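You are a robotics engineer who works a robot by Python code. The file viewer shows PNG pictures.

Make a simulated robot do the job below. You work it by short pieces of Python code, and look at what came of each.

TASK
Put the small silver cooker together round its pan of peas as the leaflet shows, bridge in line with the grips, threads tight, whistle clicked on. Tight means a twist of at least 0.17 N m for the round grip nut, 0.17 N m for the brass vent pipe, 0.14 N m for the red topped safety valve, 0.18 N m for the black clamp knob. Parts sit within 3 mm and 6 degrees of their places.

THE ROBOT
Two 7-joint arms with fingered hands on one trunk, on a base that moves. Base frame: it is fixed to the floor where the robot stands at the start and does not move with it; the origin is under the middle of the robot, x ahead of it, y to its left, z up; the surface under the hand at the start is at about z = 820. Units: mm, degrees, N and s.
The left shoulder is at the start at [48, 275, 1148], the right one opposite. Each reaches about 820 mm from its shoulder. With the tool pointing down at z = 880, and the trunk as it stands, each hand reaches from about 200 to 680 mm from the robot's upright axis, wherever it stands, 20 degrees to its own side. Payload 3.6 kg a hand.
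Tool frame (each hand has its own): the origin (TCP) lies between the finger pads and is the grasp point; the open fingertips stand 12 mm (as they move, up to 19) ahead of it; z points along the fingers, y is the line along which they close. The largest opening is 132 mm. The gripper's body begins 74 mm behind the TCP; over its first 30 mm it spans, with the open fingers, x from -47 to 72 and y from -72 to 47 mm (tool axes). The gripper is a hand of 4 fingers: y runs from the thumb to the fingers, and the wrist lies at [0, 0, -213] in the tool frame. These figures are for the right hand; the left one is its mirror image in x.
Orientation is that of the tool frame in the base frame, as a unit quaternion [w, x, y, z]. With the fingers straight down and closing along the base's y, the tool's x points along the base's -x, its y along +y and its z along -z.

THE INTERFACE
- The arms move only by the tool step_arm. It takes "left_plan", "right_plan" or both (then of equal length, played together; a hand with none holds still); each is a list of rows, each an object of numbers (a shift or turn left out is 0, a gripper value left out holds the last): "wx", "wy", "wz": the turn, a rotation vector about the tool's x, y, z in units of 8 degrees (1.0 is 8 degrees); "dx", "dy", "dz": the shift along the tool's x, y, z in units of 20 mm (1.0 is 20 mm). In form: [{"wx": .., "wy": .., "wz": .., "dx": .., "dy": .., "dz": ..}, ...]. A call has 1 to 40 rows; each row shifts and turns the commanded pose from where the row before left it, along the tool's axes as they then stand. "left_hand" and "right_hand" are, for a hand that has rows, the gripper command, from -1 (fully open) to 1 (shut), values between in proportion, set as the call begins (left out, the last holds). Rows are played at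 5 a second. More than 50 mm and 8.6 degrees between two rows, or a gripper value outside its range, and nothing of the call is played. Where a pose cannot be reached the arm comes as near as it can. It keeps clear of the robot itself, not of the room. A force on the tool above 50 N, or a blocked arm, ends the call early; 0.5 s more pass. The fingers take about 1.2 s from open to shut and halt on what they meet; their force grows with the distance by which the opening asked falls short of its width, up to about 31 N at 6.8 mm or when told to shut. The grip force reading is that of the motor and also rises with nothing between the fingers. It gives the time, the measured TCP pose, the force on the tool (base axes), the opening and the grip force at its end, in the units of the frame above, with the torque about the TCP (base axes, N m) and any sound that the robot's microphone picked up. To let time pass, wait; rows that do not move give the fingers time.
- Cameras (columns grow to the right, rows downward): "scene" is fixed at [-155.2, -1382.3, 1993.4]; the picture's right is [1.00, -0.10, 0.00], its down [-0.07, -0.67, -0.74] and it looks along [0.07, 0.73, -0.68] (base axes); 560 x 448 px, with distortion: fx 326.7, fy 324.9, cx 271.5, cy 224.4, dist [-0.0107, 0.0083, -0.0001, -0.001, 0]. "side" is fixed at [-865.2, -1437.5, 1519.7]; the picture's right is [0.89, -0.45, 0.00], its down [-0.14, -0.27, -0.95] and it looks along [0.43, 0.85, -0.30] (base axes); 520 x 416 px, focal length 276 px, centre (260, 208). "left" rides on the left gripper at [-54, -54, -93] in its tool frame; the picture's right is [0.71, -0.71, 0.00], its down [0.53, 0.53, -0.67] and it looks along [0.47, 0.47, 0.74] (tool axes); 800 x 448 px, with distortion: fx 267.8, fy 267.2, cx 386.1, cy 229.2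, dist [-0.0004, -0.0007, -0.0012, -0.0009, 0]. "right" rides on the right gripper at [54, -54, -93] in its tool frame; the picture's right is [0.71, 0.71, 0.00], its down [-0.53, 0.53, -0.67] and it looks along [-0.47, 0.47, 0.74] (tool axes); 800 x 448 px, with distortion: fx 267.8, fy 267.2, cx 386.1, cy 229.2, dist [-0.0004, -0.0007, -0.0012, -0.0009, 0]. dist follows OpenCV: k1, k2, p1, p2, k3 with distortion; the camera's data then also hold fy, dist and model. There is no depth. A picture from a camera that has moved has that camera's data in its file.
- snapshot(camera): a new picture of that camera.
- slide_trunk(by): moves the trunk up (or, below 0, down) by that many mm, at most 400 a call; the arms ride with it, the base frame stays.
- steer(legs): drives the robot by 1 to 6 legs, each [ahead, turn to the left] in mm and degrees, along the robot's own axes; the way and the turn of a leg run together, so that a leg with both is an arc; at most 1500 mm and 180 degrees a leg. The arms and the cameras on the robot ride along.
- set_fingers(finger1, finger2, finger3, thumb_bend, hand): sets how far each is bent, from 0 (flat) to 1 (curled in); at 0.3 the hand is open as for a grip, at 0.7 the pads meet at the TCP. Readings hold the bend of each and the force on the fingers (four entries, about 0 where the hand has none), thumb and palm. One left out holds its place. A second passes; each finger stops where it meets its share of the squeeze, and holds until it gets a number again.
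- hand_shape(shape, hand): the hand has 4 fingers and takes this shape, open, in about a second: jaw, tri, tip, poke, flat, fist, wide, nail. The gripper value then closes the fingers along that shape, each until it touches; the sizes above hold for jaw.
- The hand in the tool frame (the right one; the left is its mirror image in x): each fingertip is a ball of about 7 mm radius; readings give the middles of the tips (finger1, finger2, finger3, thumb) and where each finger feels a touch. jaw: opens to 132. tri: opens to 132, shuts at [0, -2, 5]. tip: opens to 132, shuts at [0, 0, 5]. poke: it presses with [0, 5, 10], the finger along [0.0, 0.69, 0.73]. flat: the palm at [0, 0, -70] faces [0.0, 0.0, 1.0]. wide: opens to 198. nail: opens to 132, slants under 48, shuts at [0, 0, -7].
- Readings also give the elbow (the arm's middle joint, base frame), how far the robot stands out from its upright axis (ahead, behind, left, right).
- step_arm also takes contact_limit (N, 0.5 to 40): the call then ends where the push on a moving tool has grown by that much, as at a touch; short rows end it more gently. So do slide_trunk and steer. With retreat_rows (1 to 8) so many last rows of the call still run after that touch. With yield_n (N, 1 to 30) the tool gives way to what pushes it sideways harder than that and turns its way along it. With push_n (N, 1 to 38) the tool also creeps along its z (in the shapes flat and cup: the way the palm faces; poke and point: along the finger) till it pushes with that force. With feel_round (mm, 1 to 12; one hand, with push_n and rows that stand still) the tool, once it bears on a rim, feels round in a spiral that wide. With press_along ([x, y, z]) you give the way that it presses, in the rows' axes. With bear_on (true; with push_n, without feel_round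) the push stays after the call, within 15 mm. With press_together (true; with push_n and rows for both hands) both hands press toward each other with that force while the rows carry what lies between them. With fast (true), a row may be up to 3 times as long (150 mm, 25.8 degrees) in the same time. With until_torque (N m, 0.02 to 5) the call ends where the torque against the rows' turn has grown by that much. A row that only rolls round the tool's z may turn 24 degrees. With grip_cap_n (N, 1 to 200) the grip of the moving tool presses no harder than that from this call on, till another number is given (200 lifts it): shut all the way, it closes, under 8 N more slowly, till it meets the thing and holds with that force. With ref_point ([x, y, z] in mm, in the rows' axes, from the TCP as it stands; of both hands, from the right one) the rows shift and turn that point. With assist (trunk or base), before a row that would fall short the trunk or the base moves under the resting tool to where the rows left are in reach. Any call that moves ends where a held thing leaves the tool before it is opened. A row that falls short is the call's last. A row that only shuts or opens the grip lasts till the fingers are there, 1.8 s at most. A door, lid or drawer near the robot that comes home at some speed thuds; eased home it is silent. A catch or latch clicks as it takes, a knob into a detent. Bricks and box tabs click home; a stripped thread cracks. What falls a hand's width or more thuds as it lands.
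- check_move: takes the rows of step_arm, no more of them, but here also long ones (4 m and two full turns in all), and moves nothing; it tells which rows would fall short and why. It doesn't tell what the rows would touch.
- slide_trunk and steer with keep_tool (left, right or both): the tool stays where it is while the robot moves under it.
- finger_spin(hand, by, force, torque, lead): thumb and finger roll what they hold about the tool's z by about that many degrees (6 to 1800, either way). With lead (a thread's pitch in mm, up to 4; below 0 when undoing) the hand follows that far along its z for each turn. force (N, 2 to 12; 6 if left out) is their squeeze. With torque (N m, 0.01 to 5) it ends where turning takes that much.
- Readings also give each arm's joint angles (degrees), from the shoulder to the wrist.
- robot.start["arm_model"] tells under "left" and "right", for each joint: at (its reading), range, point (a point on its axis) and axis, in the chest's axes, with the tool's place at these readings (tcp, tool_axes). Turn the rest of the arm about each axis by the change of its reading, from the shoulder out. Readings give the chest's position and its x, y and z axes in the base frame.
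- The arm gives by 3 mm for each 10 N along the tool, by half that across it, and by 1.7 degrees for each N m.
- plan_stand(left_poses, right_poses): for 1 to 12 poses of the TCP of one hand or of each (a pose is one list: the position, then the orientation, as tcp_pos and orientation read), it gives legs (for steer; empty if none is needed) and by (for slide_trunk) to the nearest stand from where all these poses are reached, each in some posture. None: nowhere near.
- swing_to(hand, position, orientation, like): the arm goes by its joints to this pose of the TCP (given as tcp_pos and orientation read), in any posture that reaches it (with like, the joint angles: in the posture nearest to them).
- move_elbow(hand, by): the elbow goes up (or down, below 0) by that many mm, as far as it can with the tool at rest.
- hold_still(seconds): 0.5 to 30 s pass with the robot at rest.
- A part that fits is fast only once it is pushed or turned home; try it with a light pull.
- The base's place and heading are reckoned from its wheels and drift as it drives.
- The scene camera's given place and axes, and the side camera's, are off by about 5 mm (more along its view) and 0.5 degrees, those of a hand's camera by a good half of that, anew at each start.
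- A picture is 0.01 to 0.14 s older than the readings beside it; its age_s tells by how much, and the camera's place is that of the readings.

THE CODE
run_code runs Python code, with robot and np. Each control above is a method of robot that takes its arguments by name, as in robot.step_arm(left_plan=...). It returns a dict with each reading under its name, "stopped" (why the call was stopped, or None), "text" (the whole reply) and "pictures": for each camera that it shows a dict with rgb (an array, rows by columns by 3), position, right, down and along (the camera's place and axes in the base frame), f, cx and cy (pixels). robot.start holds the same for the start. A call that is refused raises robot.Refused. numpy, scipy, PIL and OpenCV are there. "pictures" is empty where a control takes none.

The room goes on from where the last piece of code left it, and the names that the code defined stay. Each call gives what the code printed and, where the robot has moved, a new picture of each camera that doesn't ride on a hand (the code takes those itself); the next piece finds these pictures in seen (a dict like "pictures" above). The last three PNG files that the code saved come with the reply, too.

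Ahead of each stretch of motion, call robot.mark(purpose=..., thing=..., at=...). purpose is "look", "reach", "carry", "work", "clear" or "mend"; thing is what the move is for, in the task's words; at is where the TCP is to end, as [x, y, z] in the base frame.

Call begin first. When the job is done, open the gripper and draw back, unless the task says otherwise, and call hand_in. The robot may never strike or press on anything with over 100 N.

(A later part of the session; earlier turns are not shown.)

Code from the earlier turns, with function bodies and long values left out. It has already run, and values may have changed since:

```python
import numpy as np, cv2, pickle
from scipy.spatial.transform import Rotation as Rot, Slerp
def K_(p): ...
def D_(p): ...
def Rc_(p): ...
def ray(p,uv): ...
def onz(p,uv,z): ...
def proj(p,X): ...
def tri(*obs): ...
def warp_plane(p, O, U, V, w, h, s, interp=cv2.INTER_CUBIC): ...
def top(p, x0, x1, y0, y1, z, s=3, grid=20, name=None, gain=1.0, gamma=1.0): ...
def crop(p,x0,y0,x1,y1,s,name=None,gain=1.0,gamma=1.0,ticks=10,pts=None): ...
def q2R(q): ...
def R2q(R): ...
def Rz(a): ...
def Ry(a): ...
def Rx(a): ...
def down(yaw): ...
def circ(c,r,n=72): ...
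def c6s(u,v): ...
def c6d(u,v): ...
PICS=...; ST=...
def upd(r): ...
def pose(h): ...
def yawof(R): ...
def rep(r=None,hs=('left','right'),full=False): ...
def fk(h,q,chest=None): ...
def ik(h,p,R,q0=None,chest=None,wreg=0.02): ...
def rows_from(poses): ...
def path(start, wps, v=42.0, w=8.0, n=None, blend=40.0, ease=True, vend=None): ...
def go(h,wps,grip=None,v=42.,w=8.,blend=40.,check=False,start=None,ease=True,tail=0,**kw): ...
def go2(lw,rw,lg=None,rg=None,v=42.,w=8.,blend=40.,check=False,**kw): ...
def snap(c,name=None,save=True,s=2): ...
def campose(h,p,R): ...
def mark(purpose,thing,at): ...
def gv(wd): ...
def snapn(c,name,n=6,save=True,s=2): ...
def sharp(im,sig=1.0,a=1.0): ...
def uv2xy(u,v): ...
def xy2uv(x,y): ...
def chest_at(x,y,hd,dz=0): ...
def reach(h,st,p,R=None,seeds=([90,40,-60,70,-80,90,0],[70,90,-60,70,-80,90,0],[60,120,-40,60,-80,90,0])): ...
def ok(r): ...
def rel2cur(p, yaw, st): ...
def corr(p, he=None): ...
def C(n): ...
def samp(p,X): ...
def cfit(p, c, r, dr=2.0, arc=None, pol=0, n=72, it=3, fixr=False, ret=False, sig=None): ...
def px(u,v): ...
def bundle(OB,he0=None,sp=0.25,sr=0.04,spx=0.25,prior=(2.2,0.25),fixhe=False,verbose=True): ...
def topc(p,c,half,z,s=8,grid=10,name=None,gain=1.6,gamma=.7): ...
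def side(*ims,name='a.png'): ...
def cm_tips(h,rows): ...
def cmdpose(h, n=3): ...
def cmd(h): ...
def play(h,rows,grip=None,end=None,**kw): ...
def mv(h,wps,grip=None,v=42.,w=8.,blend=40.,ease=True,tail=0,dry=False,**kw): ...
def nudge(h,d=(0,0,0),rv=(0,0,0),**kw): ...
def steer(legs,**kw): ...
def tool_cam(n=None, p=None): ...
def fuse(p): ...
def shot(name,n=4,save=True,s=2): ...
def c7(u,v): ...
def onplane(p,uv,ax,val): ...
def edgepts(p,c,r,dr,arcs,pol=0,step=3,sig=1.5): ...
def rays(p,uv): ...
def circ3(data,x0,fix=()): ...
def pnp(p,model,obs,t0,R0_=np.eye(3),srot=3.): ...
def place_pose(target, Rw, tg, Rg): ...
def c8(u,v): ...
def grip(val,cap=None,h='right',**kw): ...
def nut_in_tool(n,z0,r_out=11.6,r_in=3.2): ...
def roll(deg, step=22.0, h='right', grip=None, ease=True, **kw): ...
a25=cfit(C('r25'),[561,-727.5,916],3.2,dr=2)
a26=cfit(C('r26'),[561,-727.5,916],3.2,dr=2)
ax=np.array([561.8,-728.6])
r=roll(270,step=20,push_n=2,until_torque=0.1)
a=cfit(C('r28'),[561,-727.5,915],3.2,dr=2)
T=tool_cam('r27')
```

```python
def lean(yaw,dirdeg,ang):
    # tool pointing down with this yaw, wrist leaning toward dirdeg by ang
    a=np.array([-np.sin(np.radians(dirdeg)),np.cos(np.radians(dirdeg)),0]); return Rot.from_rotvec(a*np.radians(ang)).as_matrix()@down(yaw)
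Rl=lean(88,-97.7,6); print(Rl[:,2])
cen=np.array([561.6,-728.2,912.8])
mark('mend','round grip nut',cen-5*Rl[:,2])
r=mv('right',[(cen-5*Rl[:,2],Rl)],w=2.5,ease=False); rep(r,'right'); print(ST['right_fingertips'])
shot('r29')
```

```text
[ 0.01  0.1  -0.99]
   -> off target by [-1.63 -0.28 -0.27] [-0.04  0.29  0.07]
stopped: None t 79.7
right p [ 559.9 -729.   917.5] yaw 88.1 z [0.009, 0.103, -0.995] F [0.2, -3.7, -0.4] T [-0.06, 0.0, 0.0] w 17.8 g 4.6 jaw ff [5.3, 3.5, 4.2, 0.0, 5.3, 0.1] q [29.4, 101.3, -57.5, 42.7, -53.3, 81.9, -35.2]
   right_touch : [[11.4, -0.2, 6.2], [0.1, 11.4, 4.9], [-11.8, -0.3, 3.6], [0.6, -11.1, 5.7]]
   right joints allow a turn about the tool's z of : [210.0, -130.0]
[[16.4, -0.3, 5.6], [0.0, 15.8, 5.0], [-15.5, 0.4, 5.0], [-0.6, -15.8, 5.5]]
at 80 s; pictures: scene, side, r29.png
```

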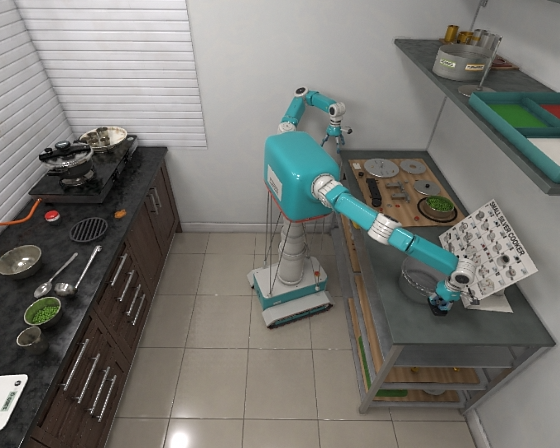

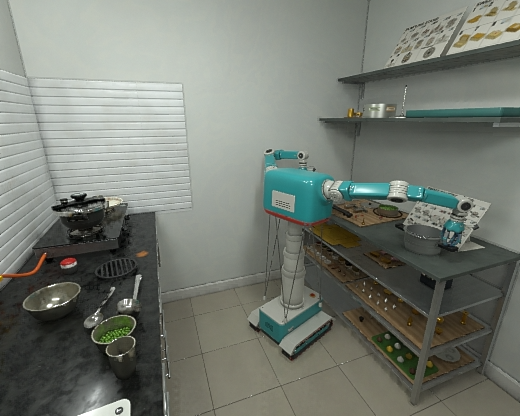

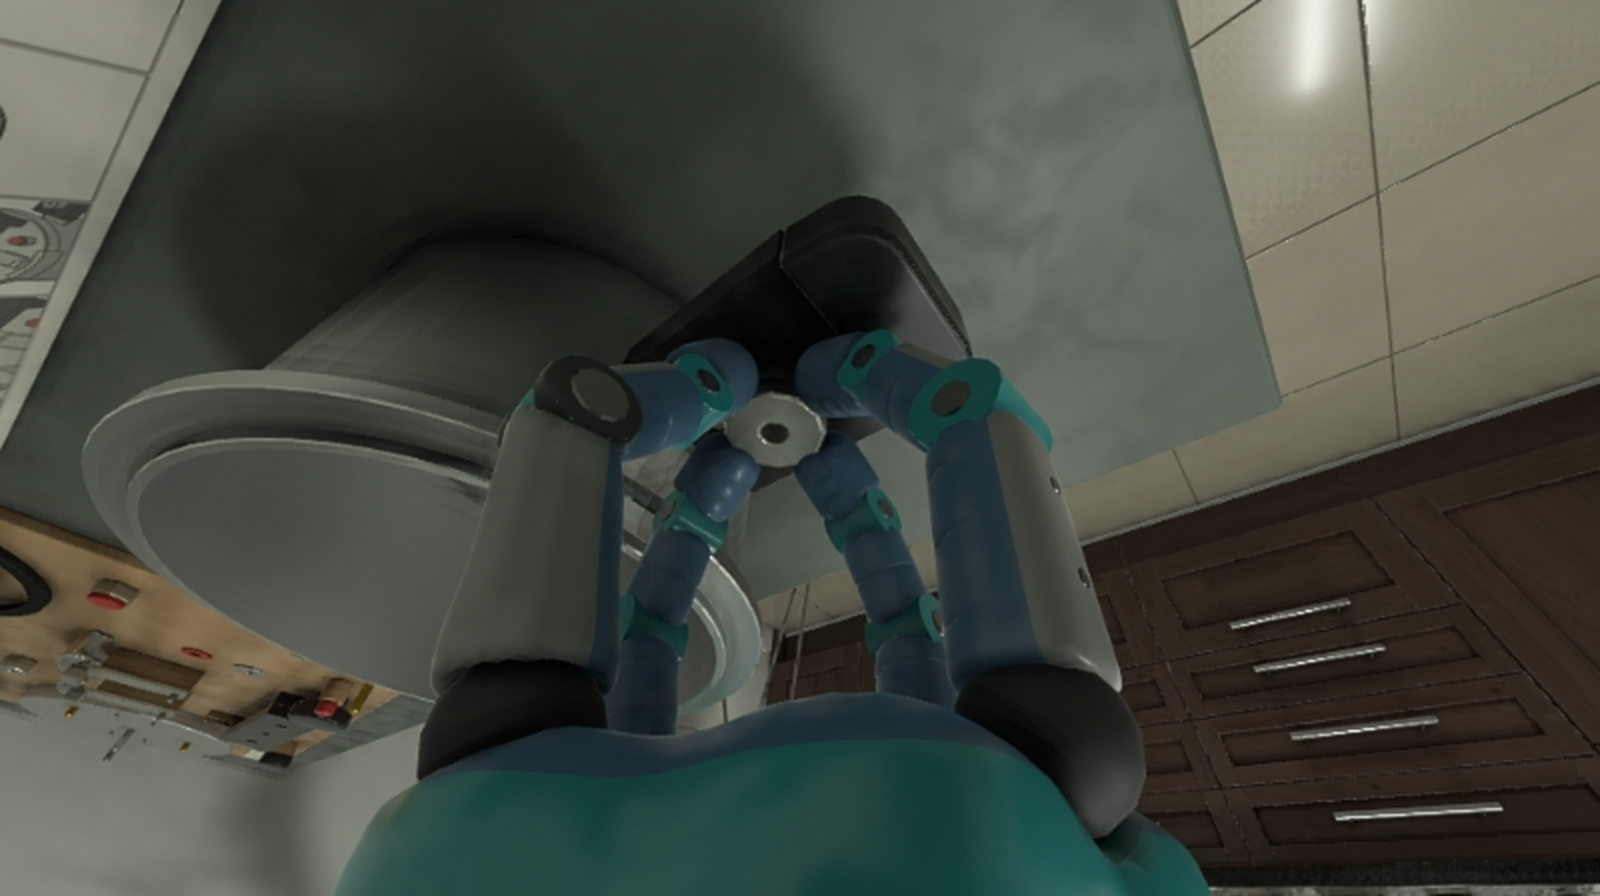

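```python
mark('work','round grip nut',pose('right')[0])
nudge('right',(0,-.6,-.4),ease=False)
r=roll(150,step=20,until_torque=0.1); rep(r,'right'); print(ST['right_fingertips'])
shot('r30')
```

```text
-> off target by [-0.03  0.82  0.33] [0.04 0.21 0.06]
stopped: None t 82.6
right p [ 561.4 -728.3  917.5] yaw -62.1 z [0.015, 0.103, -0.995] F [1.1, -0.8, -0.4] T [-0.06, 0.0, 0.05] w 17.4 g 3.7 jaw ff [3.1, 3.8, 5.1, 0.1, 4.5, 0.0] q [33.0, 101.7, -63.0, 42.7, -51.3, 81.1, 114.4]
   right_touch : [[10.3, 0.5, 4.9], [0.0, 11.6, 4.9], [-10.7, -0.4, 5.2], [0.6, -11.6, 6.2]]
   right joints allow a turn about the tool's z of : [60.0, -280.0]
[[16.1, 0.7, 6.1], [0.0, 15.8, 5.0], [-14.3, 0.0, 3.5], [-1.3, -14.9, 6.2]]
at 83 s; pictures: scene, side, r30.png
```

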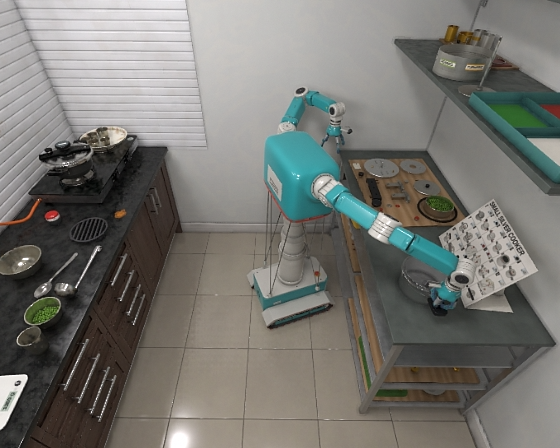

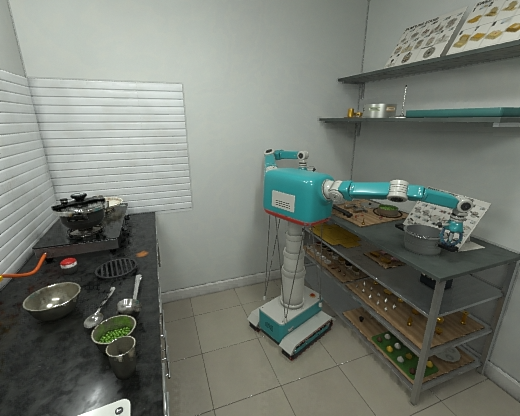

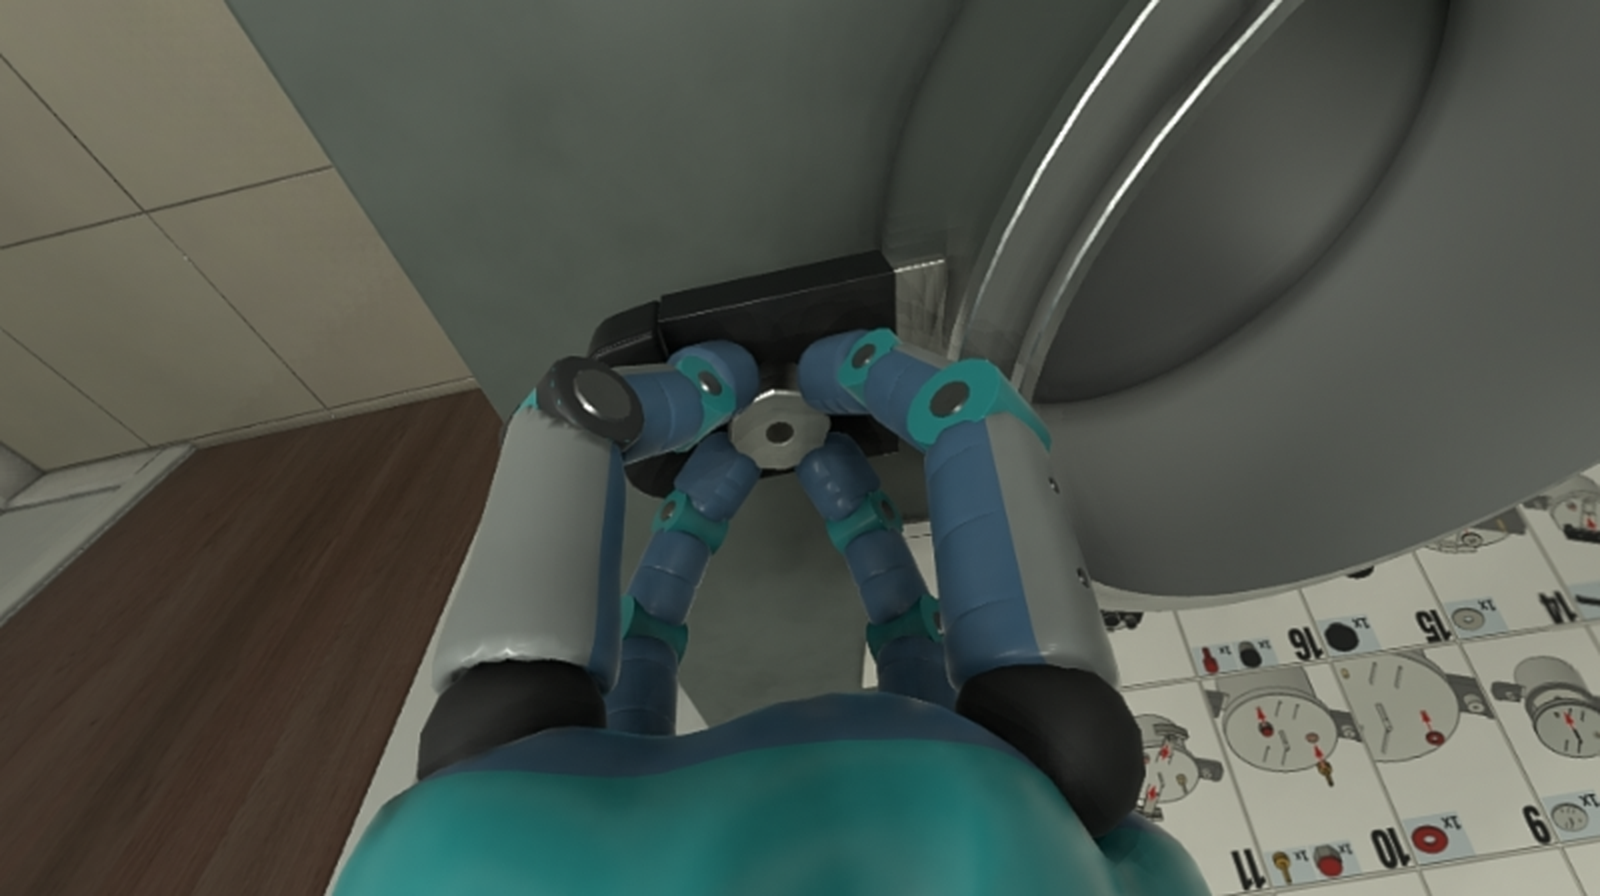

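```python
def axial(d,grip=None,wait=0,v=8.,h='right',**kw):
    n=max(1,int(np.ceil(abs(d)/v))); p,R=cmd(h)
    return play(h,[dict(dx=0.)]*wait+[dict(dz=d/n/20.)]*n,grip,(p+R[:,2]*d,R),**kw)
r=axial(-13,grip=gv(36),wait=2); print(ST['right_fingertips'],ST['right_finger forces'])
r=roll(-284,step=23); rep(r,'right')
shot('r31')
def nuth(n,zg=916):
    p=C(n); a=cfit(p,[561,-727.5,zg],3.2,dr=2.2); o,d=ray(p,a['uv']); return a,o,d
crop(PICS['r31'],330,110,450,250,8,'a.png',gain=1.8,gamma=.7,ticks=5)
crop(PICS['r26'],330,110,450,250,8,'b.png',gain=1.8,gamma=.7,ticks=5)
```

```text
[[24.9, -0.1, 4.7], [-0.6, 24.2, 6.3], [-24.7, -0.5, 4.9], [-0.5, -25.2, 6.0]] [0.0, 0.0, 0.0, 0.0, 0.1, 0.0]
stopped: None t 87.8
right p [ 561.8 -730.1  931.4] yaw -137.8 z [0.015, 0.104, -0.994] F [0.2, 0.3, 0.1] T [-0.02, -0.01, 0.0] w 34.8 g 0.1 jaw ff [0.0, 0.1, 0.1, 0.1, 0.0, 0.0] q [28.0, 101.0, -52.1, 40.7, -56.3, 85.0, -169.4]
   right joints allow a turn about the tool's z of : [340.0, 0.0]
at 88 s; pictures: scene, side, r31.png, a.png, b.png
```

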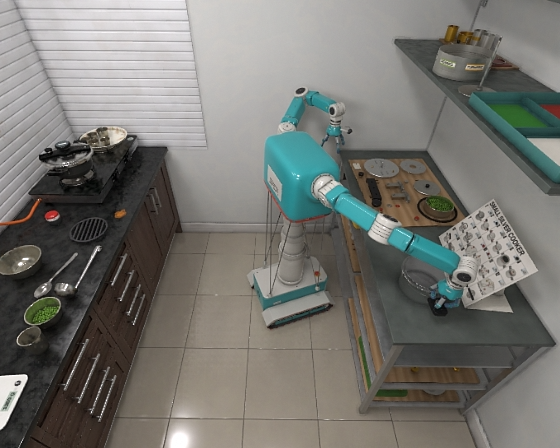

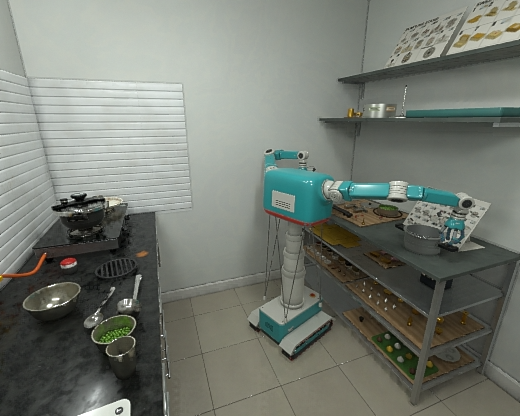

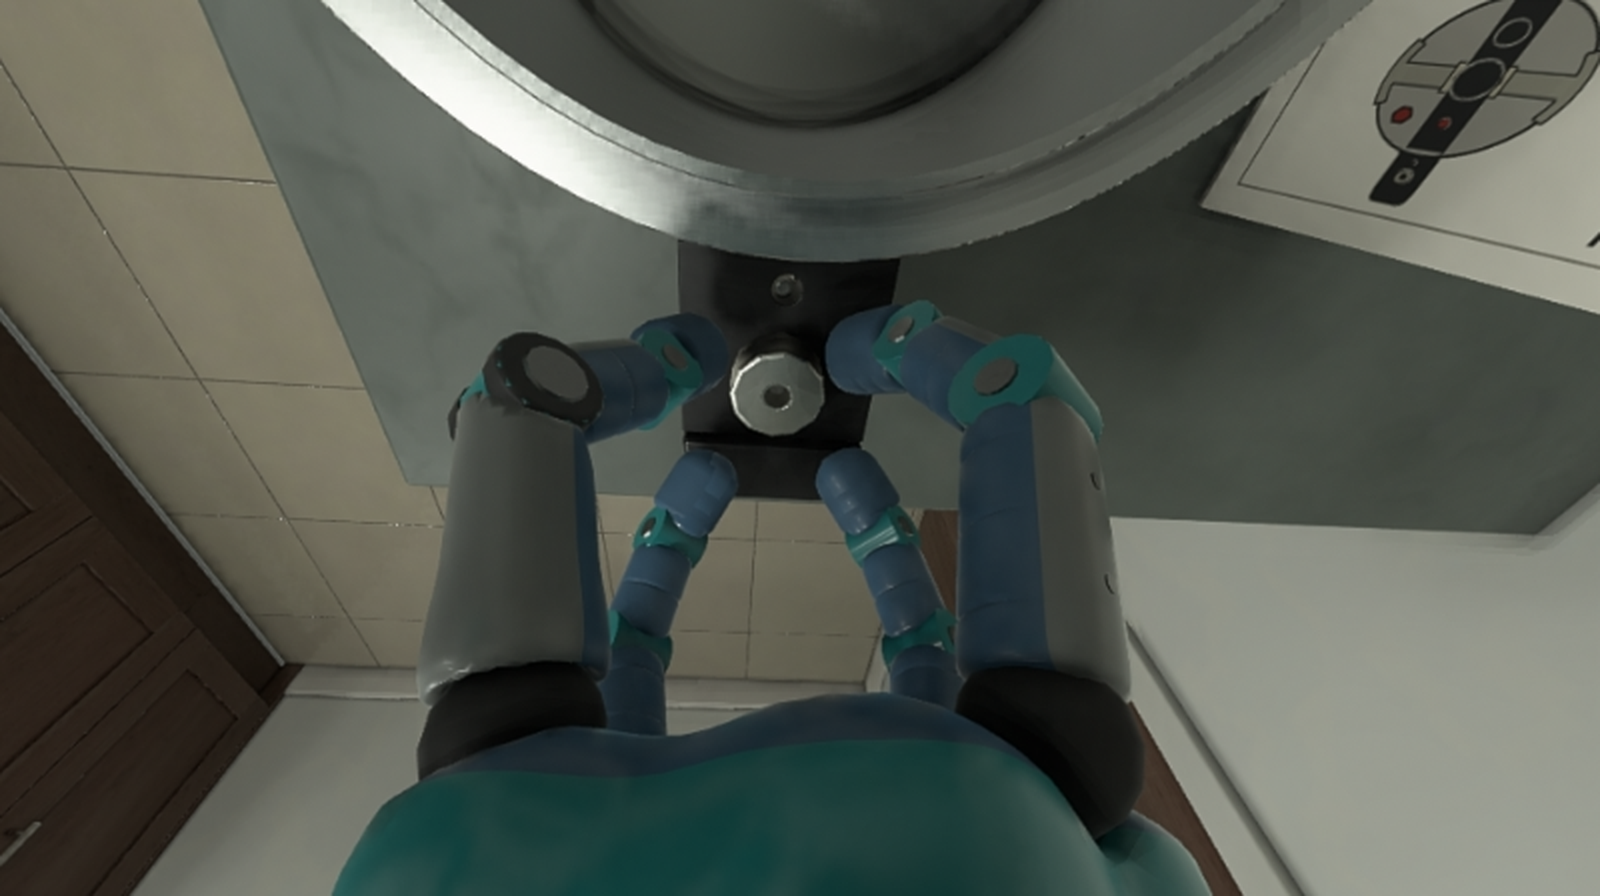

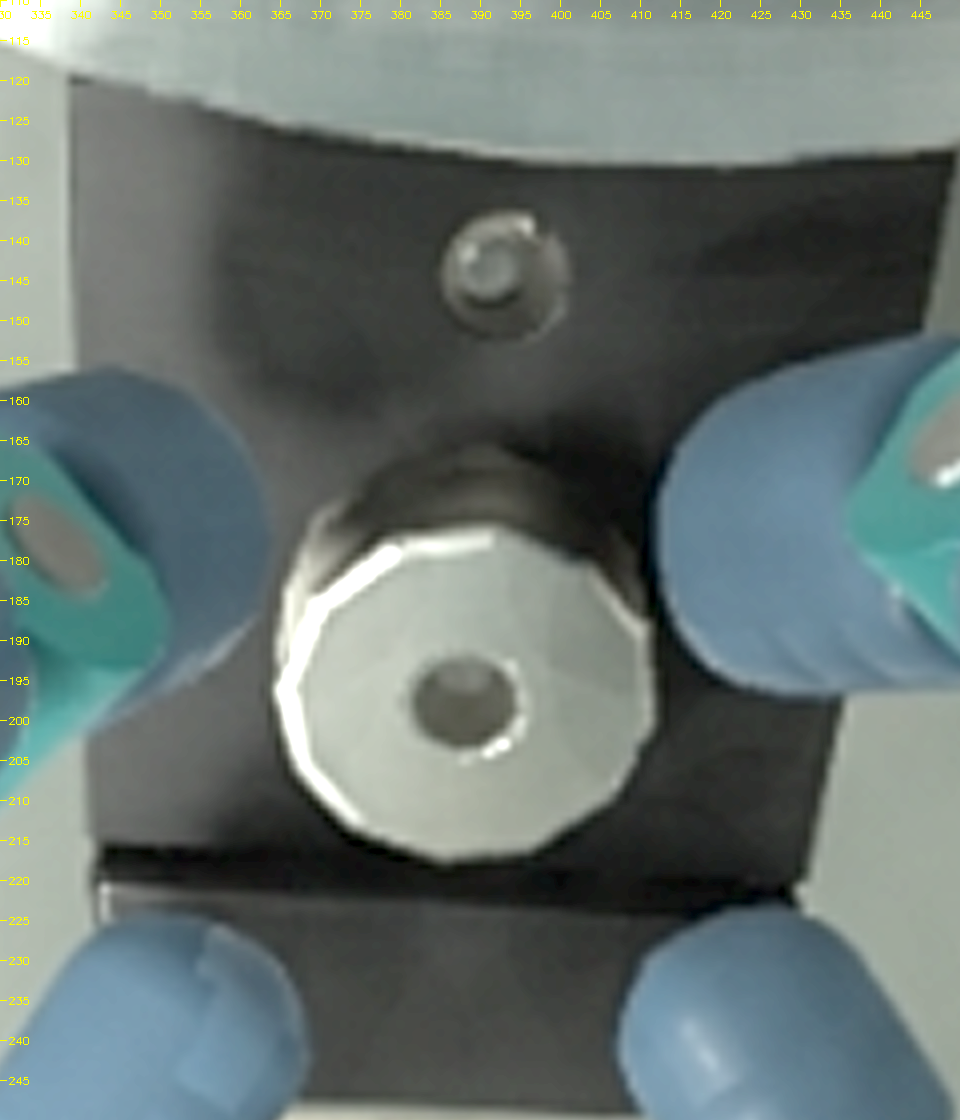

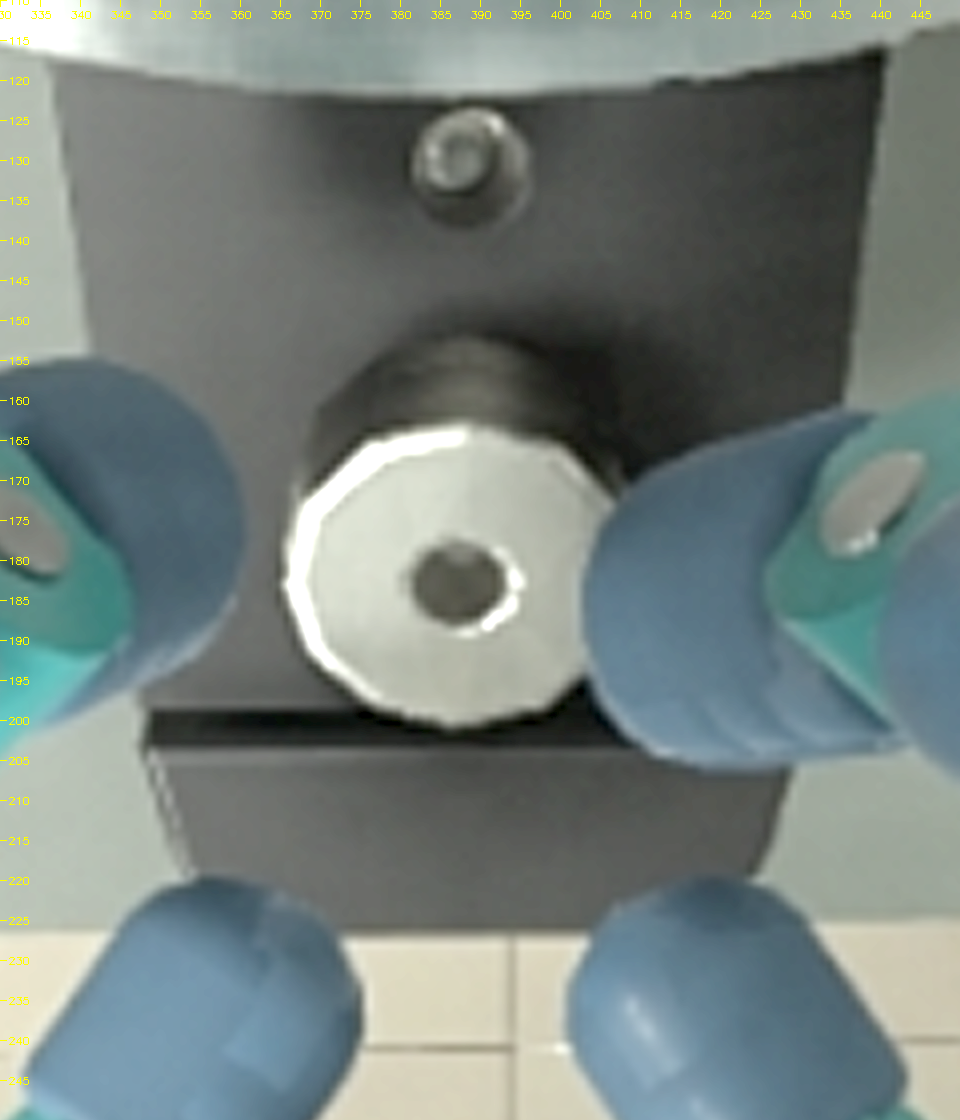

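```python
def nut_height(n,pin_uv,out,guess):
    p=C(n); pin=onz(p,pin_uv,897.5); st=pin[:2]+22*np.array(out)
    a=cfit(p,guess,3.2,dr=2.2); o,d=ray(p,a['uv']); t=((st-o[:2])@d[:2])/(d[:2]@d[:2]); X=o+d*t
    print(n,'stud from pin',st,'nut top',X); return X
outF=[np.cos(np.radians(-97.7)),np.sin(np.radians(-97.7))]
nut_height('r26',(330+460/8,110+160/8),outF,[561,-727.5,916]); nut_height('r31',(330+489/8,110+268/8),outF,[561,-727.5,916])
print(tri((C('r30'),cfit(C('r30'),[561,-727.5,915.5],3.2,dr=2.2)['uv']),(C('r31'),cfit(C('r31'),[561,-727.5,915.5],3.2,dr=2.2)['uv'])))
```

```text
r26 stud from pin [ 561.18 -728.13] nut top [ 561.02 -728.11  915.28]
r31 stud from pin [ 562.01 -728.  ] nut top [ 562.07 -728.    914.45]
(array([ 562.04, -727.67,  914.88]), [0.08, 0.08])
at 88 s; pictures: none, as the robot has not moved
```

```python
def stroke(cen,dirdeg,ang,deg,cap=6,ut=0.1,step=20):
    y=yawof(cmd('right')[1]); Rl=lean(y,dirdeg,ang)
    r=mv('right',[(np.array(cen)-5*Rl[:,2],Rl)],v=8,ease=False)
    r=grip(1,cap)
    r=roll(deg,step=step,until_torque=ut); rep(r,'right'); print(ST['right_fingertips']); return r
def rewind(deg,lift=13,op=36):
    axial(-lift,grip=gv(op),wait=2); r=roll(-deg,step=23); rep(r,'right'); return r
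r=stroke([562.3,-728.2,911.5],-97.7,6,288)
if not r['stopped']:
    shot('r32',save=False); rewind(286); shot('r33',save=False)
    print(tri((C('r32'),cfit(C('r32'),[562,-727.7,914],3.2,dr=2.2)['uv']),(C('r33'),cfit(C('r33'),[562,-727.7,914],3.2,dr=2.2)['uv'])))
    crop(PICS['r33'],330,110,450,250,8,'a.png',gain=1.8,gamma=.7,ticks=5)
```

```text
-> off target by [-0.43  0.22  0.53] [ 0.11  0.06 -0.07]
stopped: None t 90.1
right p [ 561.9 -728.5  916.7] yaw -138.1 z [0.013, 0.105, -0.994] F [-0.4, -1.4, 0.8] T [-0.01, -0.01, -0.04] w 19.3 g 4.0 jaw ff [3.3, 3.9, 4.1, 0.1, 4.3, 0.1] q [26.6, 100.1, -52.4, 41.3, -55.5, 83.1, -169.0]
   left_mean force : [0.2, -0.19, -0.04]
   right_mean force : [-0.25, -0.09, 0.44]
   right_touch : [[10.8, -0.8, 4.8], [0.8, 11.1, 5.9], [-12.6, 0.6, 4.4], [-0.9, -11.9, 5.7]]
   right joints allow a turn about the tool's z of : [340.0, 0.0]
   tips [[15.8, 0.1, 5.0], [-0.6, 16.7, 4.9], [-16.6, -0.2, 4.9], [-0.6, -16.8, 6.4]]
stopped: None t 93.8
right p [ 561.8 -728.5  916.8] yaw -65.9 z [0.013, 0.101, -0.995] F [1.0, -0.3, 0.3] T [-0.02, 0.01, 0.02] w 20.0 g 5.7 jaw ff [4.2, 5.8, 5.5, 0.0, 5.7, 0.0] q [33.3, 101.4, -63.0, 42.6, -51.8, 81.2, 118.4]
   right_touch : [[10.7, -0.1, 4.6], [-0.2, 10.7, 4.7], [-11.1, -0.7, 4.9], [-0.6, -10.7, 5.3]]
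   right joints allow a turn about the tool's z of : [50.0, -290.0]
[[15.8, 0.1, 5.0], [-0.6, 16.7, 4.9], [-15.5, 0.1, 3.3], [-0.5, -15.7, 5.1]]
stopped: None t 99.1
right p [ 561.6 -729.6  930. ] yaw -140.1 z [0.016, 0.103, -0.995] F [-0.4, 0.4, 1.7] T [0.0, 0.03, 0.02] w 36.7 g 0.0 jaw ff [0.0, 0.0, 0.0, 0.0, 0.1, 0.0] q [26.0, 101.1, -50.1, 41.2, -56.3, 84.6, -167.0]
   right joints allow a turn about the tool's z of : [340.0, 0.0]
(array([ 562.43, -728.13,  913.4 ]), [0.31, 0.31])
at 99 s; pictures: scene, side, a.png
```

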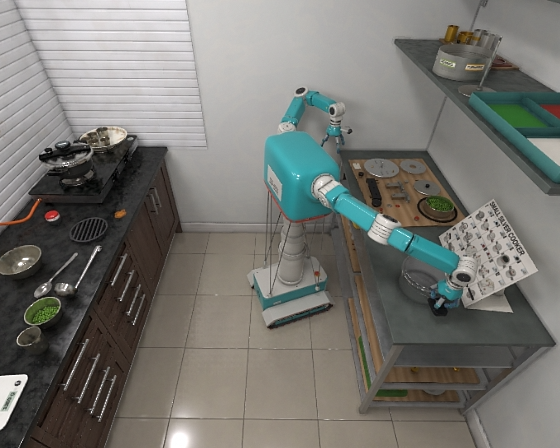

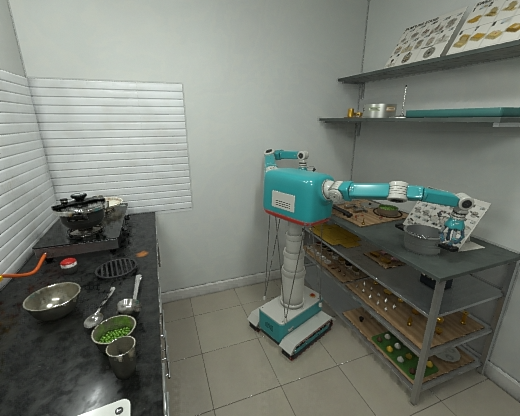

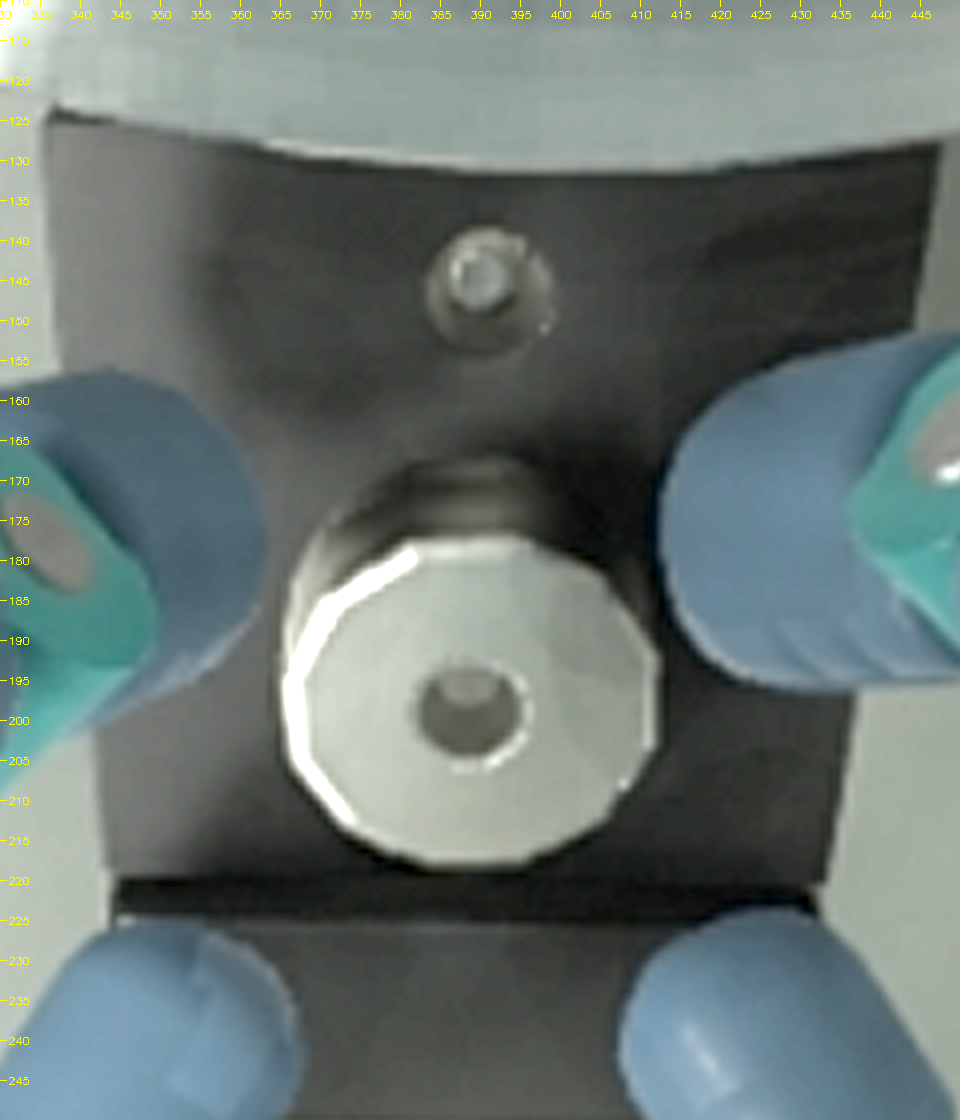

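```python
nut_height('r33',(330+481/8,110+276/8),outF,[562,-727.5,914])
r=stroke([562.5,-728.2,910.3],-97.7,6,286,step=14)
shot('r34')
```

```text
r33 stud from pin [ 562.3  -727.53] nut top [ 562.34 -727.53  913.87]
   -> off target by [-0.63 -0.38  0.03] [ 0.03 -0.18 -0.23]
stopped: None t 101.1
right p [ 562.6 -728.9  914.3] yaw -140.3 z [0.017, 0.106, -0.994] F [-0.1, -0.3, -0.4] T [0.03, -0.01, 0.0] w 21.2 g 5.5 jaw ff [5.0, 5.5, 5.3, 0.2, 5.4, 0.0] q [24.8, 100.1, -50.4, 41.8, -55.7, 82.7, -166.6]
   left_mean force : [0.28, -0.23, -0.03]
   right_mean force : [0.06, -0.23, 0.57]
   right_touch : [[12.0, -1.1, 4.4], [0.6, 12.3, 5.0], [-12.5, -0.2, 5.5], [-1.1, -11.2, 4.5]]
   right joints allow a turn about the tool's z of : [340.0, 0.0]
   tips [[15.4, 0.0, 5.2], [0.3, 16.1, 4.9], [-17.2, 0.0, 5.1], [0.3, -17.3, 4.5]]
stopped: None t 106.0
right p [ 562.5 -729.1  914.8] yaw -66.0 z [0.014, 0.103, -0.995] F [1.1, -0.9, -0.3] T [-0.03, 0.02, 0.04] w 20.3 g 5.7 jaw ff [4.6, 5.3, 5.6, 0.0, 4.8, 0.0] q [37.2, 101.8, -68.8, 42.8, -49.8, 80.3, 117.8]
   right_touch : [[10.4, -0.4, 4.6], [-0.5, 11.2, 5.3], [-10.9, 0.8, 4.9], [0.1, -11.2, 5.4]]
   right joints allow a turn about the tool's z of : [50.0, -290.0]
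[[15.4, 0.0, 5.2], [0.3, 16.1, 4.9], [-15.9, 0.7, 3.7], [0.5, -15.7, 5.0]]
at 106 s; pictures: scene, side, r34.png
```

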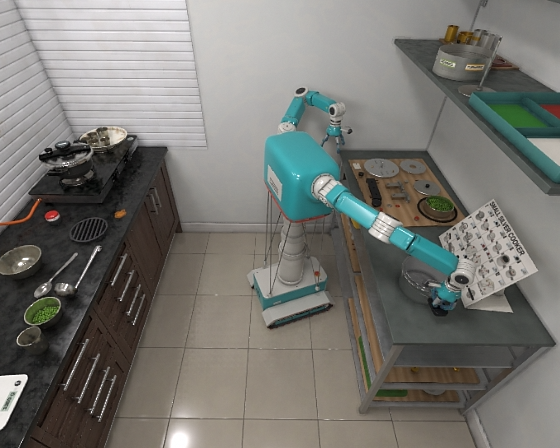

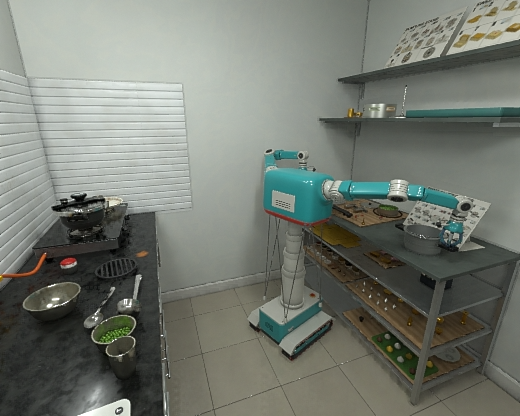

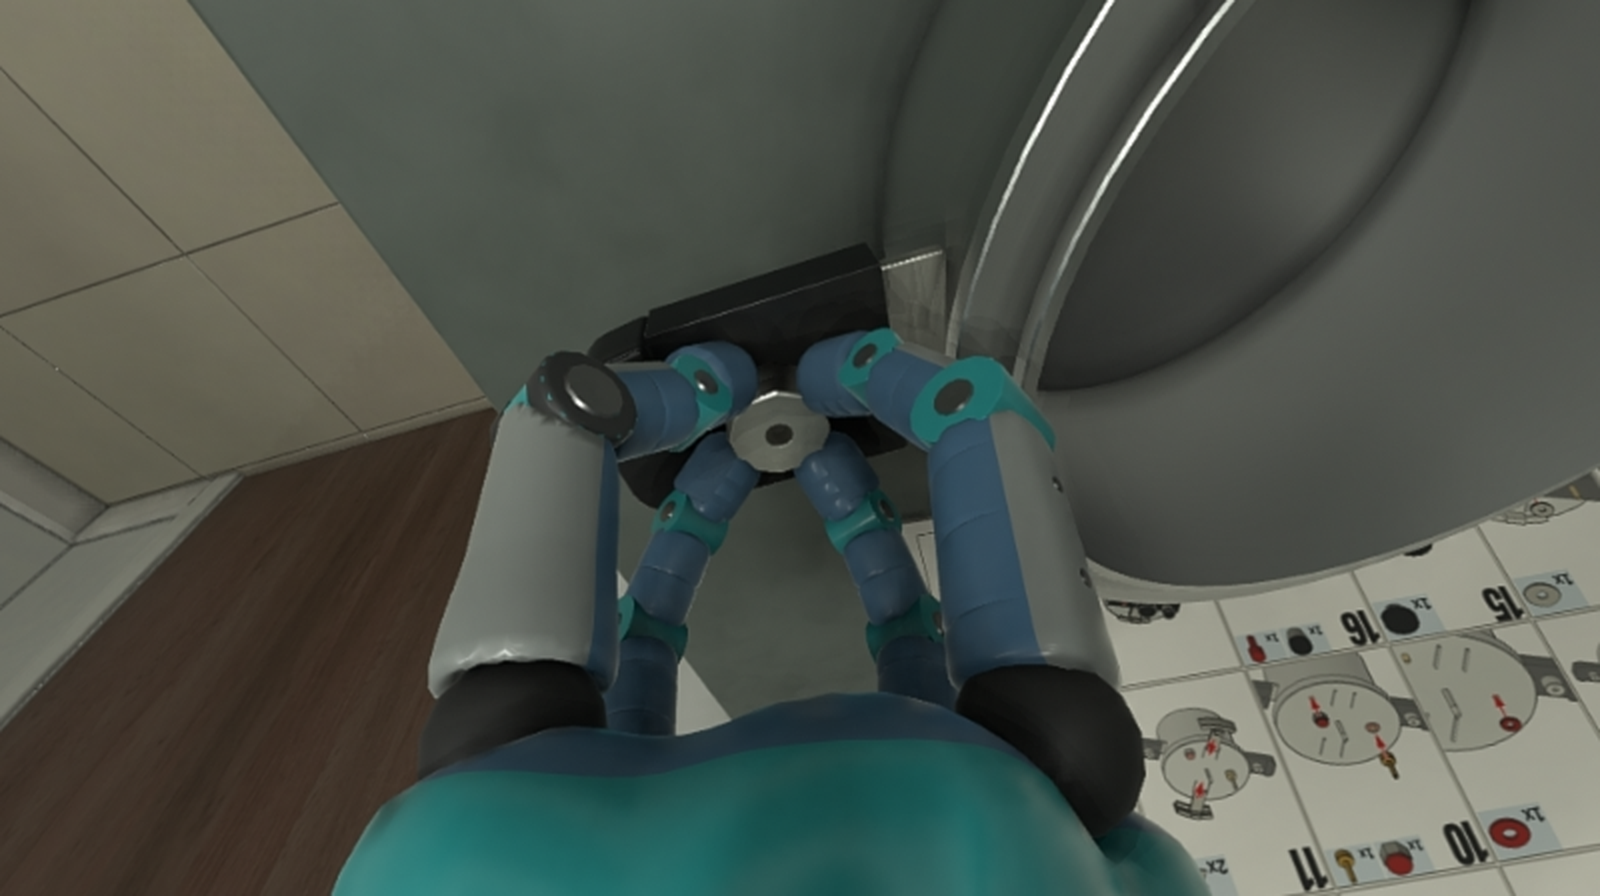

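```python
rewind(286); shot('r35',save=False)
crop(PICS['r35'],330,110,450,250,8,'a.png',gain=1.8,gamma=.7,ticks=5)
print(tri((C('r34'),cfit(C('r34'),[562,-727.7,913],3.2,dr=2.2)['uv']),(C('r35'),cfit(C('r35'),[562,-727.7,913],3.2,dr=2.2)['uv'])))
r=stroke([562.5,-728.2,909.8],-97.7,6,286,step=14)
shot('r36')
```

```text
stopped: None t 111.4
right p [ 562.  -731.   927.9] yaw -139.8 z [0.012, 0.106, -0.994] F [-0.4, 0.2, -0.6] T [0.01, -0.02, 0.0] w 36.3 g 0.1 jaw ff [0.1, 0.0, 0.1, 0.1, 0.0, 0.1] q [25.6, 100.4, -48.4, 40.5, -57.8, 85.3, -167.0]
   right joints allow a turn about the tool's z of : [340.0, 0.0]
(array([ 562.43, -728.27,  913.51]), [0.02, 0.02])
   -> off target by [-0.73  0.62  0.83] [ 0.17  0.1  -0.03]
stopped: None t 113.9
right p [ 561.7 -728.3  915.5] yaw -140.2 z [0.011, 0.106, -0.994] F [0.5, -0.4, -0.1] T [-0.01, -0.07, -0.05] w 19.2 g 5.0 jaw ff [5.5, 4.7, 5.0, 0.0, 3.2, 0.0] q [23.8, 100.1, -48.6, 41.8, -56.5, 83.2, -166.5]
   left_mean force : [-0.01, 0.17, -0.25]
   right_mean force : [-0.1, 0.1, 0.09]
   right_touch : [[12.3, 0.1, 6.5], [1.6, 13.1, 6.4], [-12.0, 0.9, 5.8], [0.9, -10.8, 5.3]]
   right joints allow a turn about the tool's z of : [340.0, 0.0]
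   tips [[16.9, 0.4, 5.7], [-0.4, 17.0, 5.1], [-16.5, 0.0, 5.8], [0.5, -16.2, 5.4]]
stopped: None t 118.7
right p [ 561.8 -729.7  914.7] yaw -66.3 z [0.014, 0.105, -0.994] F [-0.2, 0.5, 0.6] T [-0.05, -0.02, 0.06] w 18.2 g 6.1 jaw ff [5.7, 4.8, 6.2, 0.0, 5.4, 0.1] q [35.5, 101.2, -65.4, 41.6, -51.3, 81.7, 118.0]
   right_touch : [[12.6, -0.7, 6.3], [-0.3, 10.9, 4.7], [-11.0, 0.0, 6.2], [0.4, -11.4, 5.2]]
   right joints allow a turn about the tool's z of : [50.0, -290.0]
[[16.2, -0.5, 6.4], [0.2, 16.0, 6.9], [-14.8, -0.4, 5.3], [0.5, -16.2, 5.4]]
at 119 s; pictures: scene, side, a.png, r36.png
```

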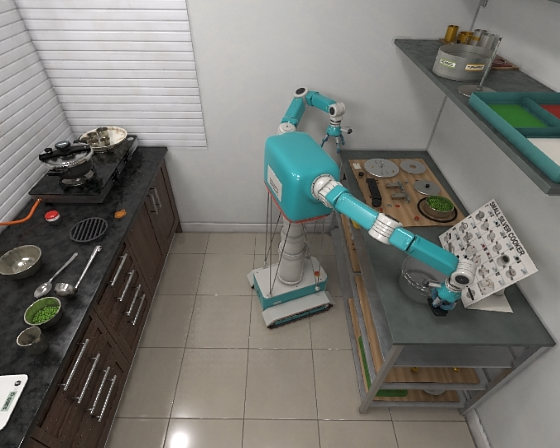

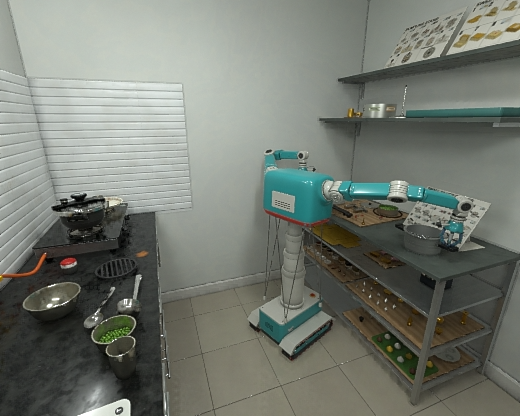

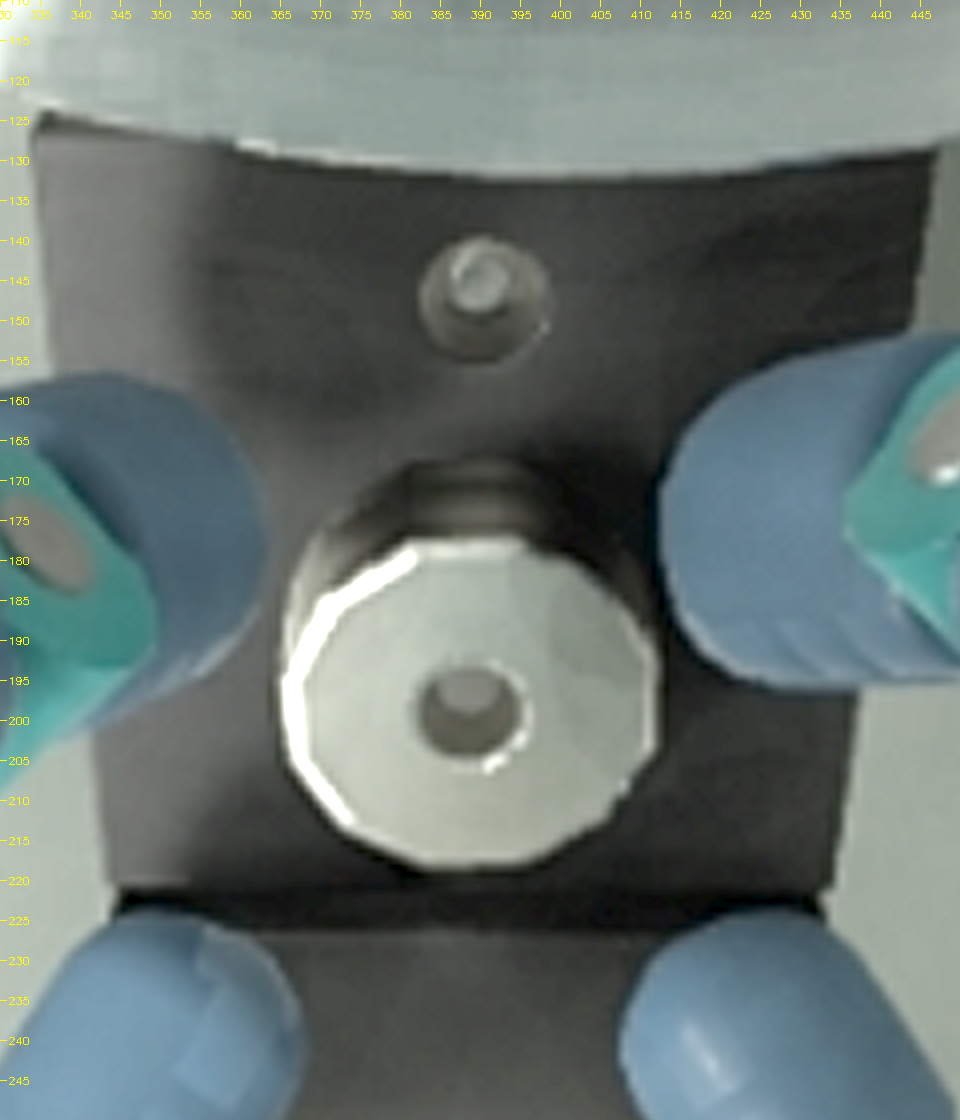

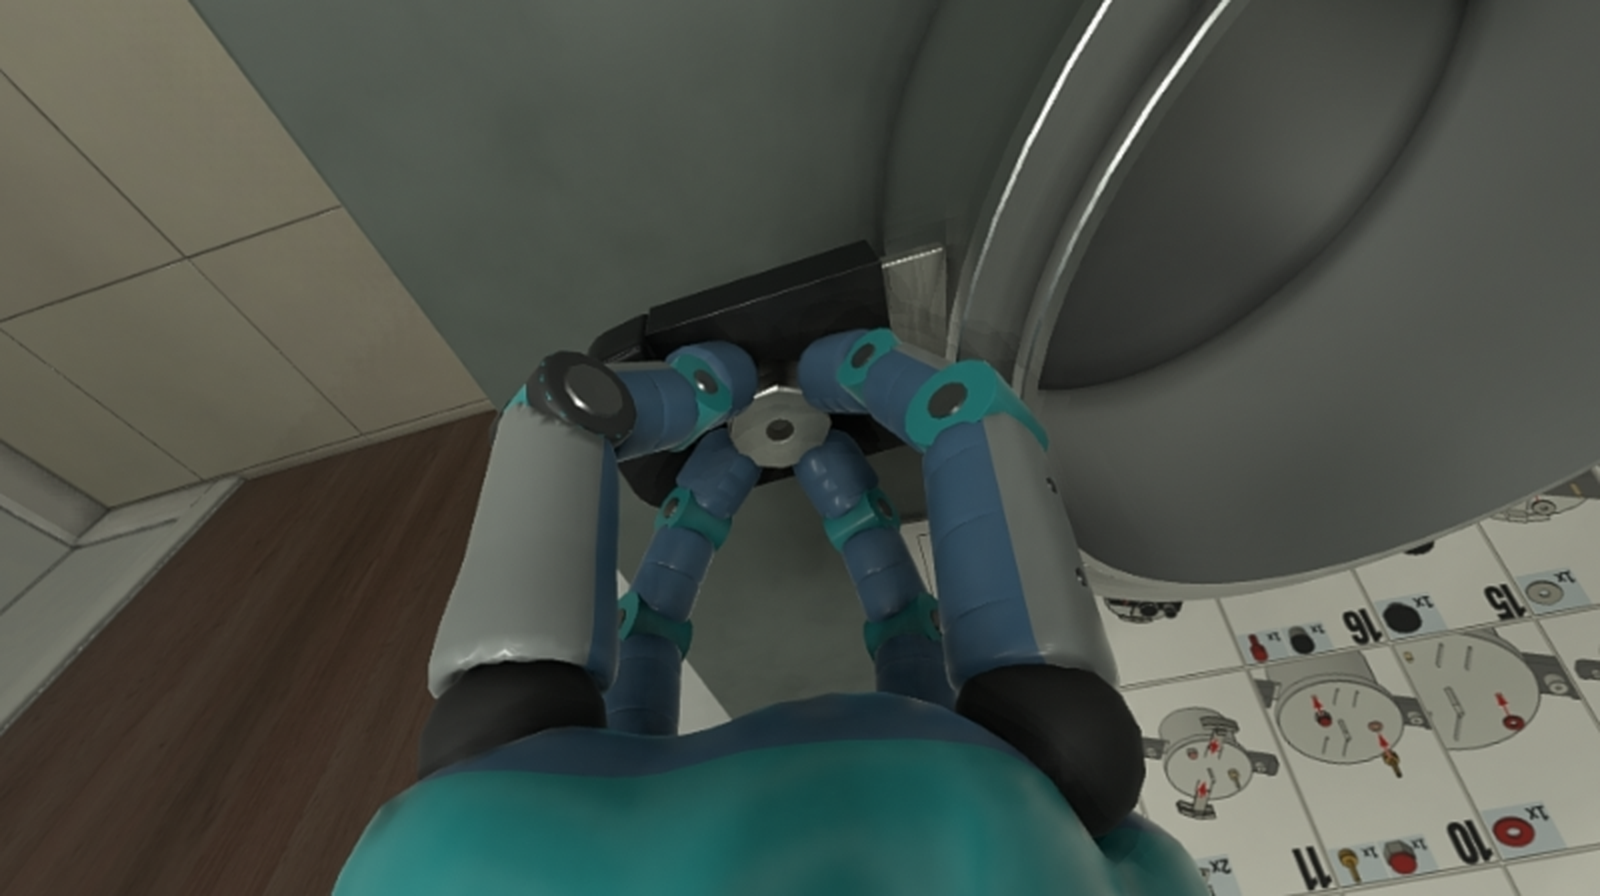

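```python
rewind(286); shot('r37',save=False)
crop(PICS['r37'],330,110,450,250,8,'a.png',gain=1.8,gamma=.7,ticks=5)
r=stroke([562.5,-728.2,909.3],-97.7,6,286,step=14)
shot('r38')
```

```text
stopped: None t 124.1
right p [ 561.5 -731.   928. ] yaw -139.8 z [0.012, 0.1, -0.995] F [0.0, -0.1, 0.4] T [0.0, -0.03, -0.01] w 36.2 g 0.2 jaw ff [0.1, 0.0, 0.0, 0.0, 0.1, 0.0] q [24.9, 100.2, -48.4, 40.9, -57.5, 84.4, -166.8]
   right joints allow a turn about the tool's z of : [340.0, 0.0]
   -> off target by [1.37 1.12 0.43] [-0.11 -0.11 -0.3 ]
stopped: None t 126.3
right p [ 562.8 -729.2  914.4] yaw -140.3 z [0.012, 0.102, -0.995] F [-0.2, -0.3, 0.0] T [0.01, 0.04, -0.01] w 19.7 g 5.7 jaw ff [5.1, 6.4, 6.6, 0.0, 7.0, 0.0] q [23.7, 99.5, -48.7, 41.8, -56.9, 82.5, -166.1]
   left_mean force : [-0.02, -0.07, 0.09]
   right_mean force : [0.0, -0.19, 1.36]
   right_touch : [[12.7, -0.7, 5.1], [0.5, 11.8, 5.8], [-13.4, 0.8, 5.7], [-0.5, -11.6, 5.1]]
   right joints allow a turn about the tool's z of : [340.0, 0.0]
   tips [[16.6, 0.0, 5.2], [0.3, 15.9, 5.1], [-17.1, 0.3, 5.3], [-0.5, -16.7, 5.0]]
stopped: stopped in row 5 (right hand): the torque grew by the amount asked; the commanded pose is now the measured one t 127.9
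right p [ 561.6 -728.3  913.2] yaw 171.0 z [0.016, 0.105, -0.994] F [1.3, -0.7, 0.6] T [-0.02, -0.03, -0.02] w 19.7 g 6.4 jaw ff [5.2, 6.0, 5.0, 0.1, 5.5, 0.1] q [24.1, 100.0, -50.5, 42.3, -55.3, 81.8, -117.6]
   right_touch : [[10.9, 1.2, 5.1], [0.4, 10.6, 5.5], [-11.4, -0.2, 5.2], [0.0, -11.0, 4.3]]
   right joints allow a turn about the tool's z of : [290.0, -50.0]
   stopped in row 5 (right hand) : the torque grew by the amount asked; the commanded pose is now the measured one
[[16.6, 0.0, 5.2], [-0.1, 14.1, 5.4], [-15.9, 0.2, 4.8], [-0.3, -16.0, 4.8]]
at 128 s; pictures: scene, side, a.png, r38.png
```

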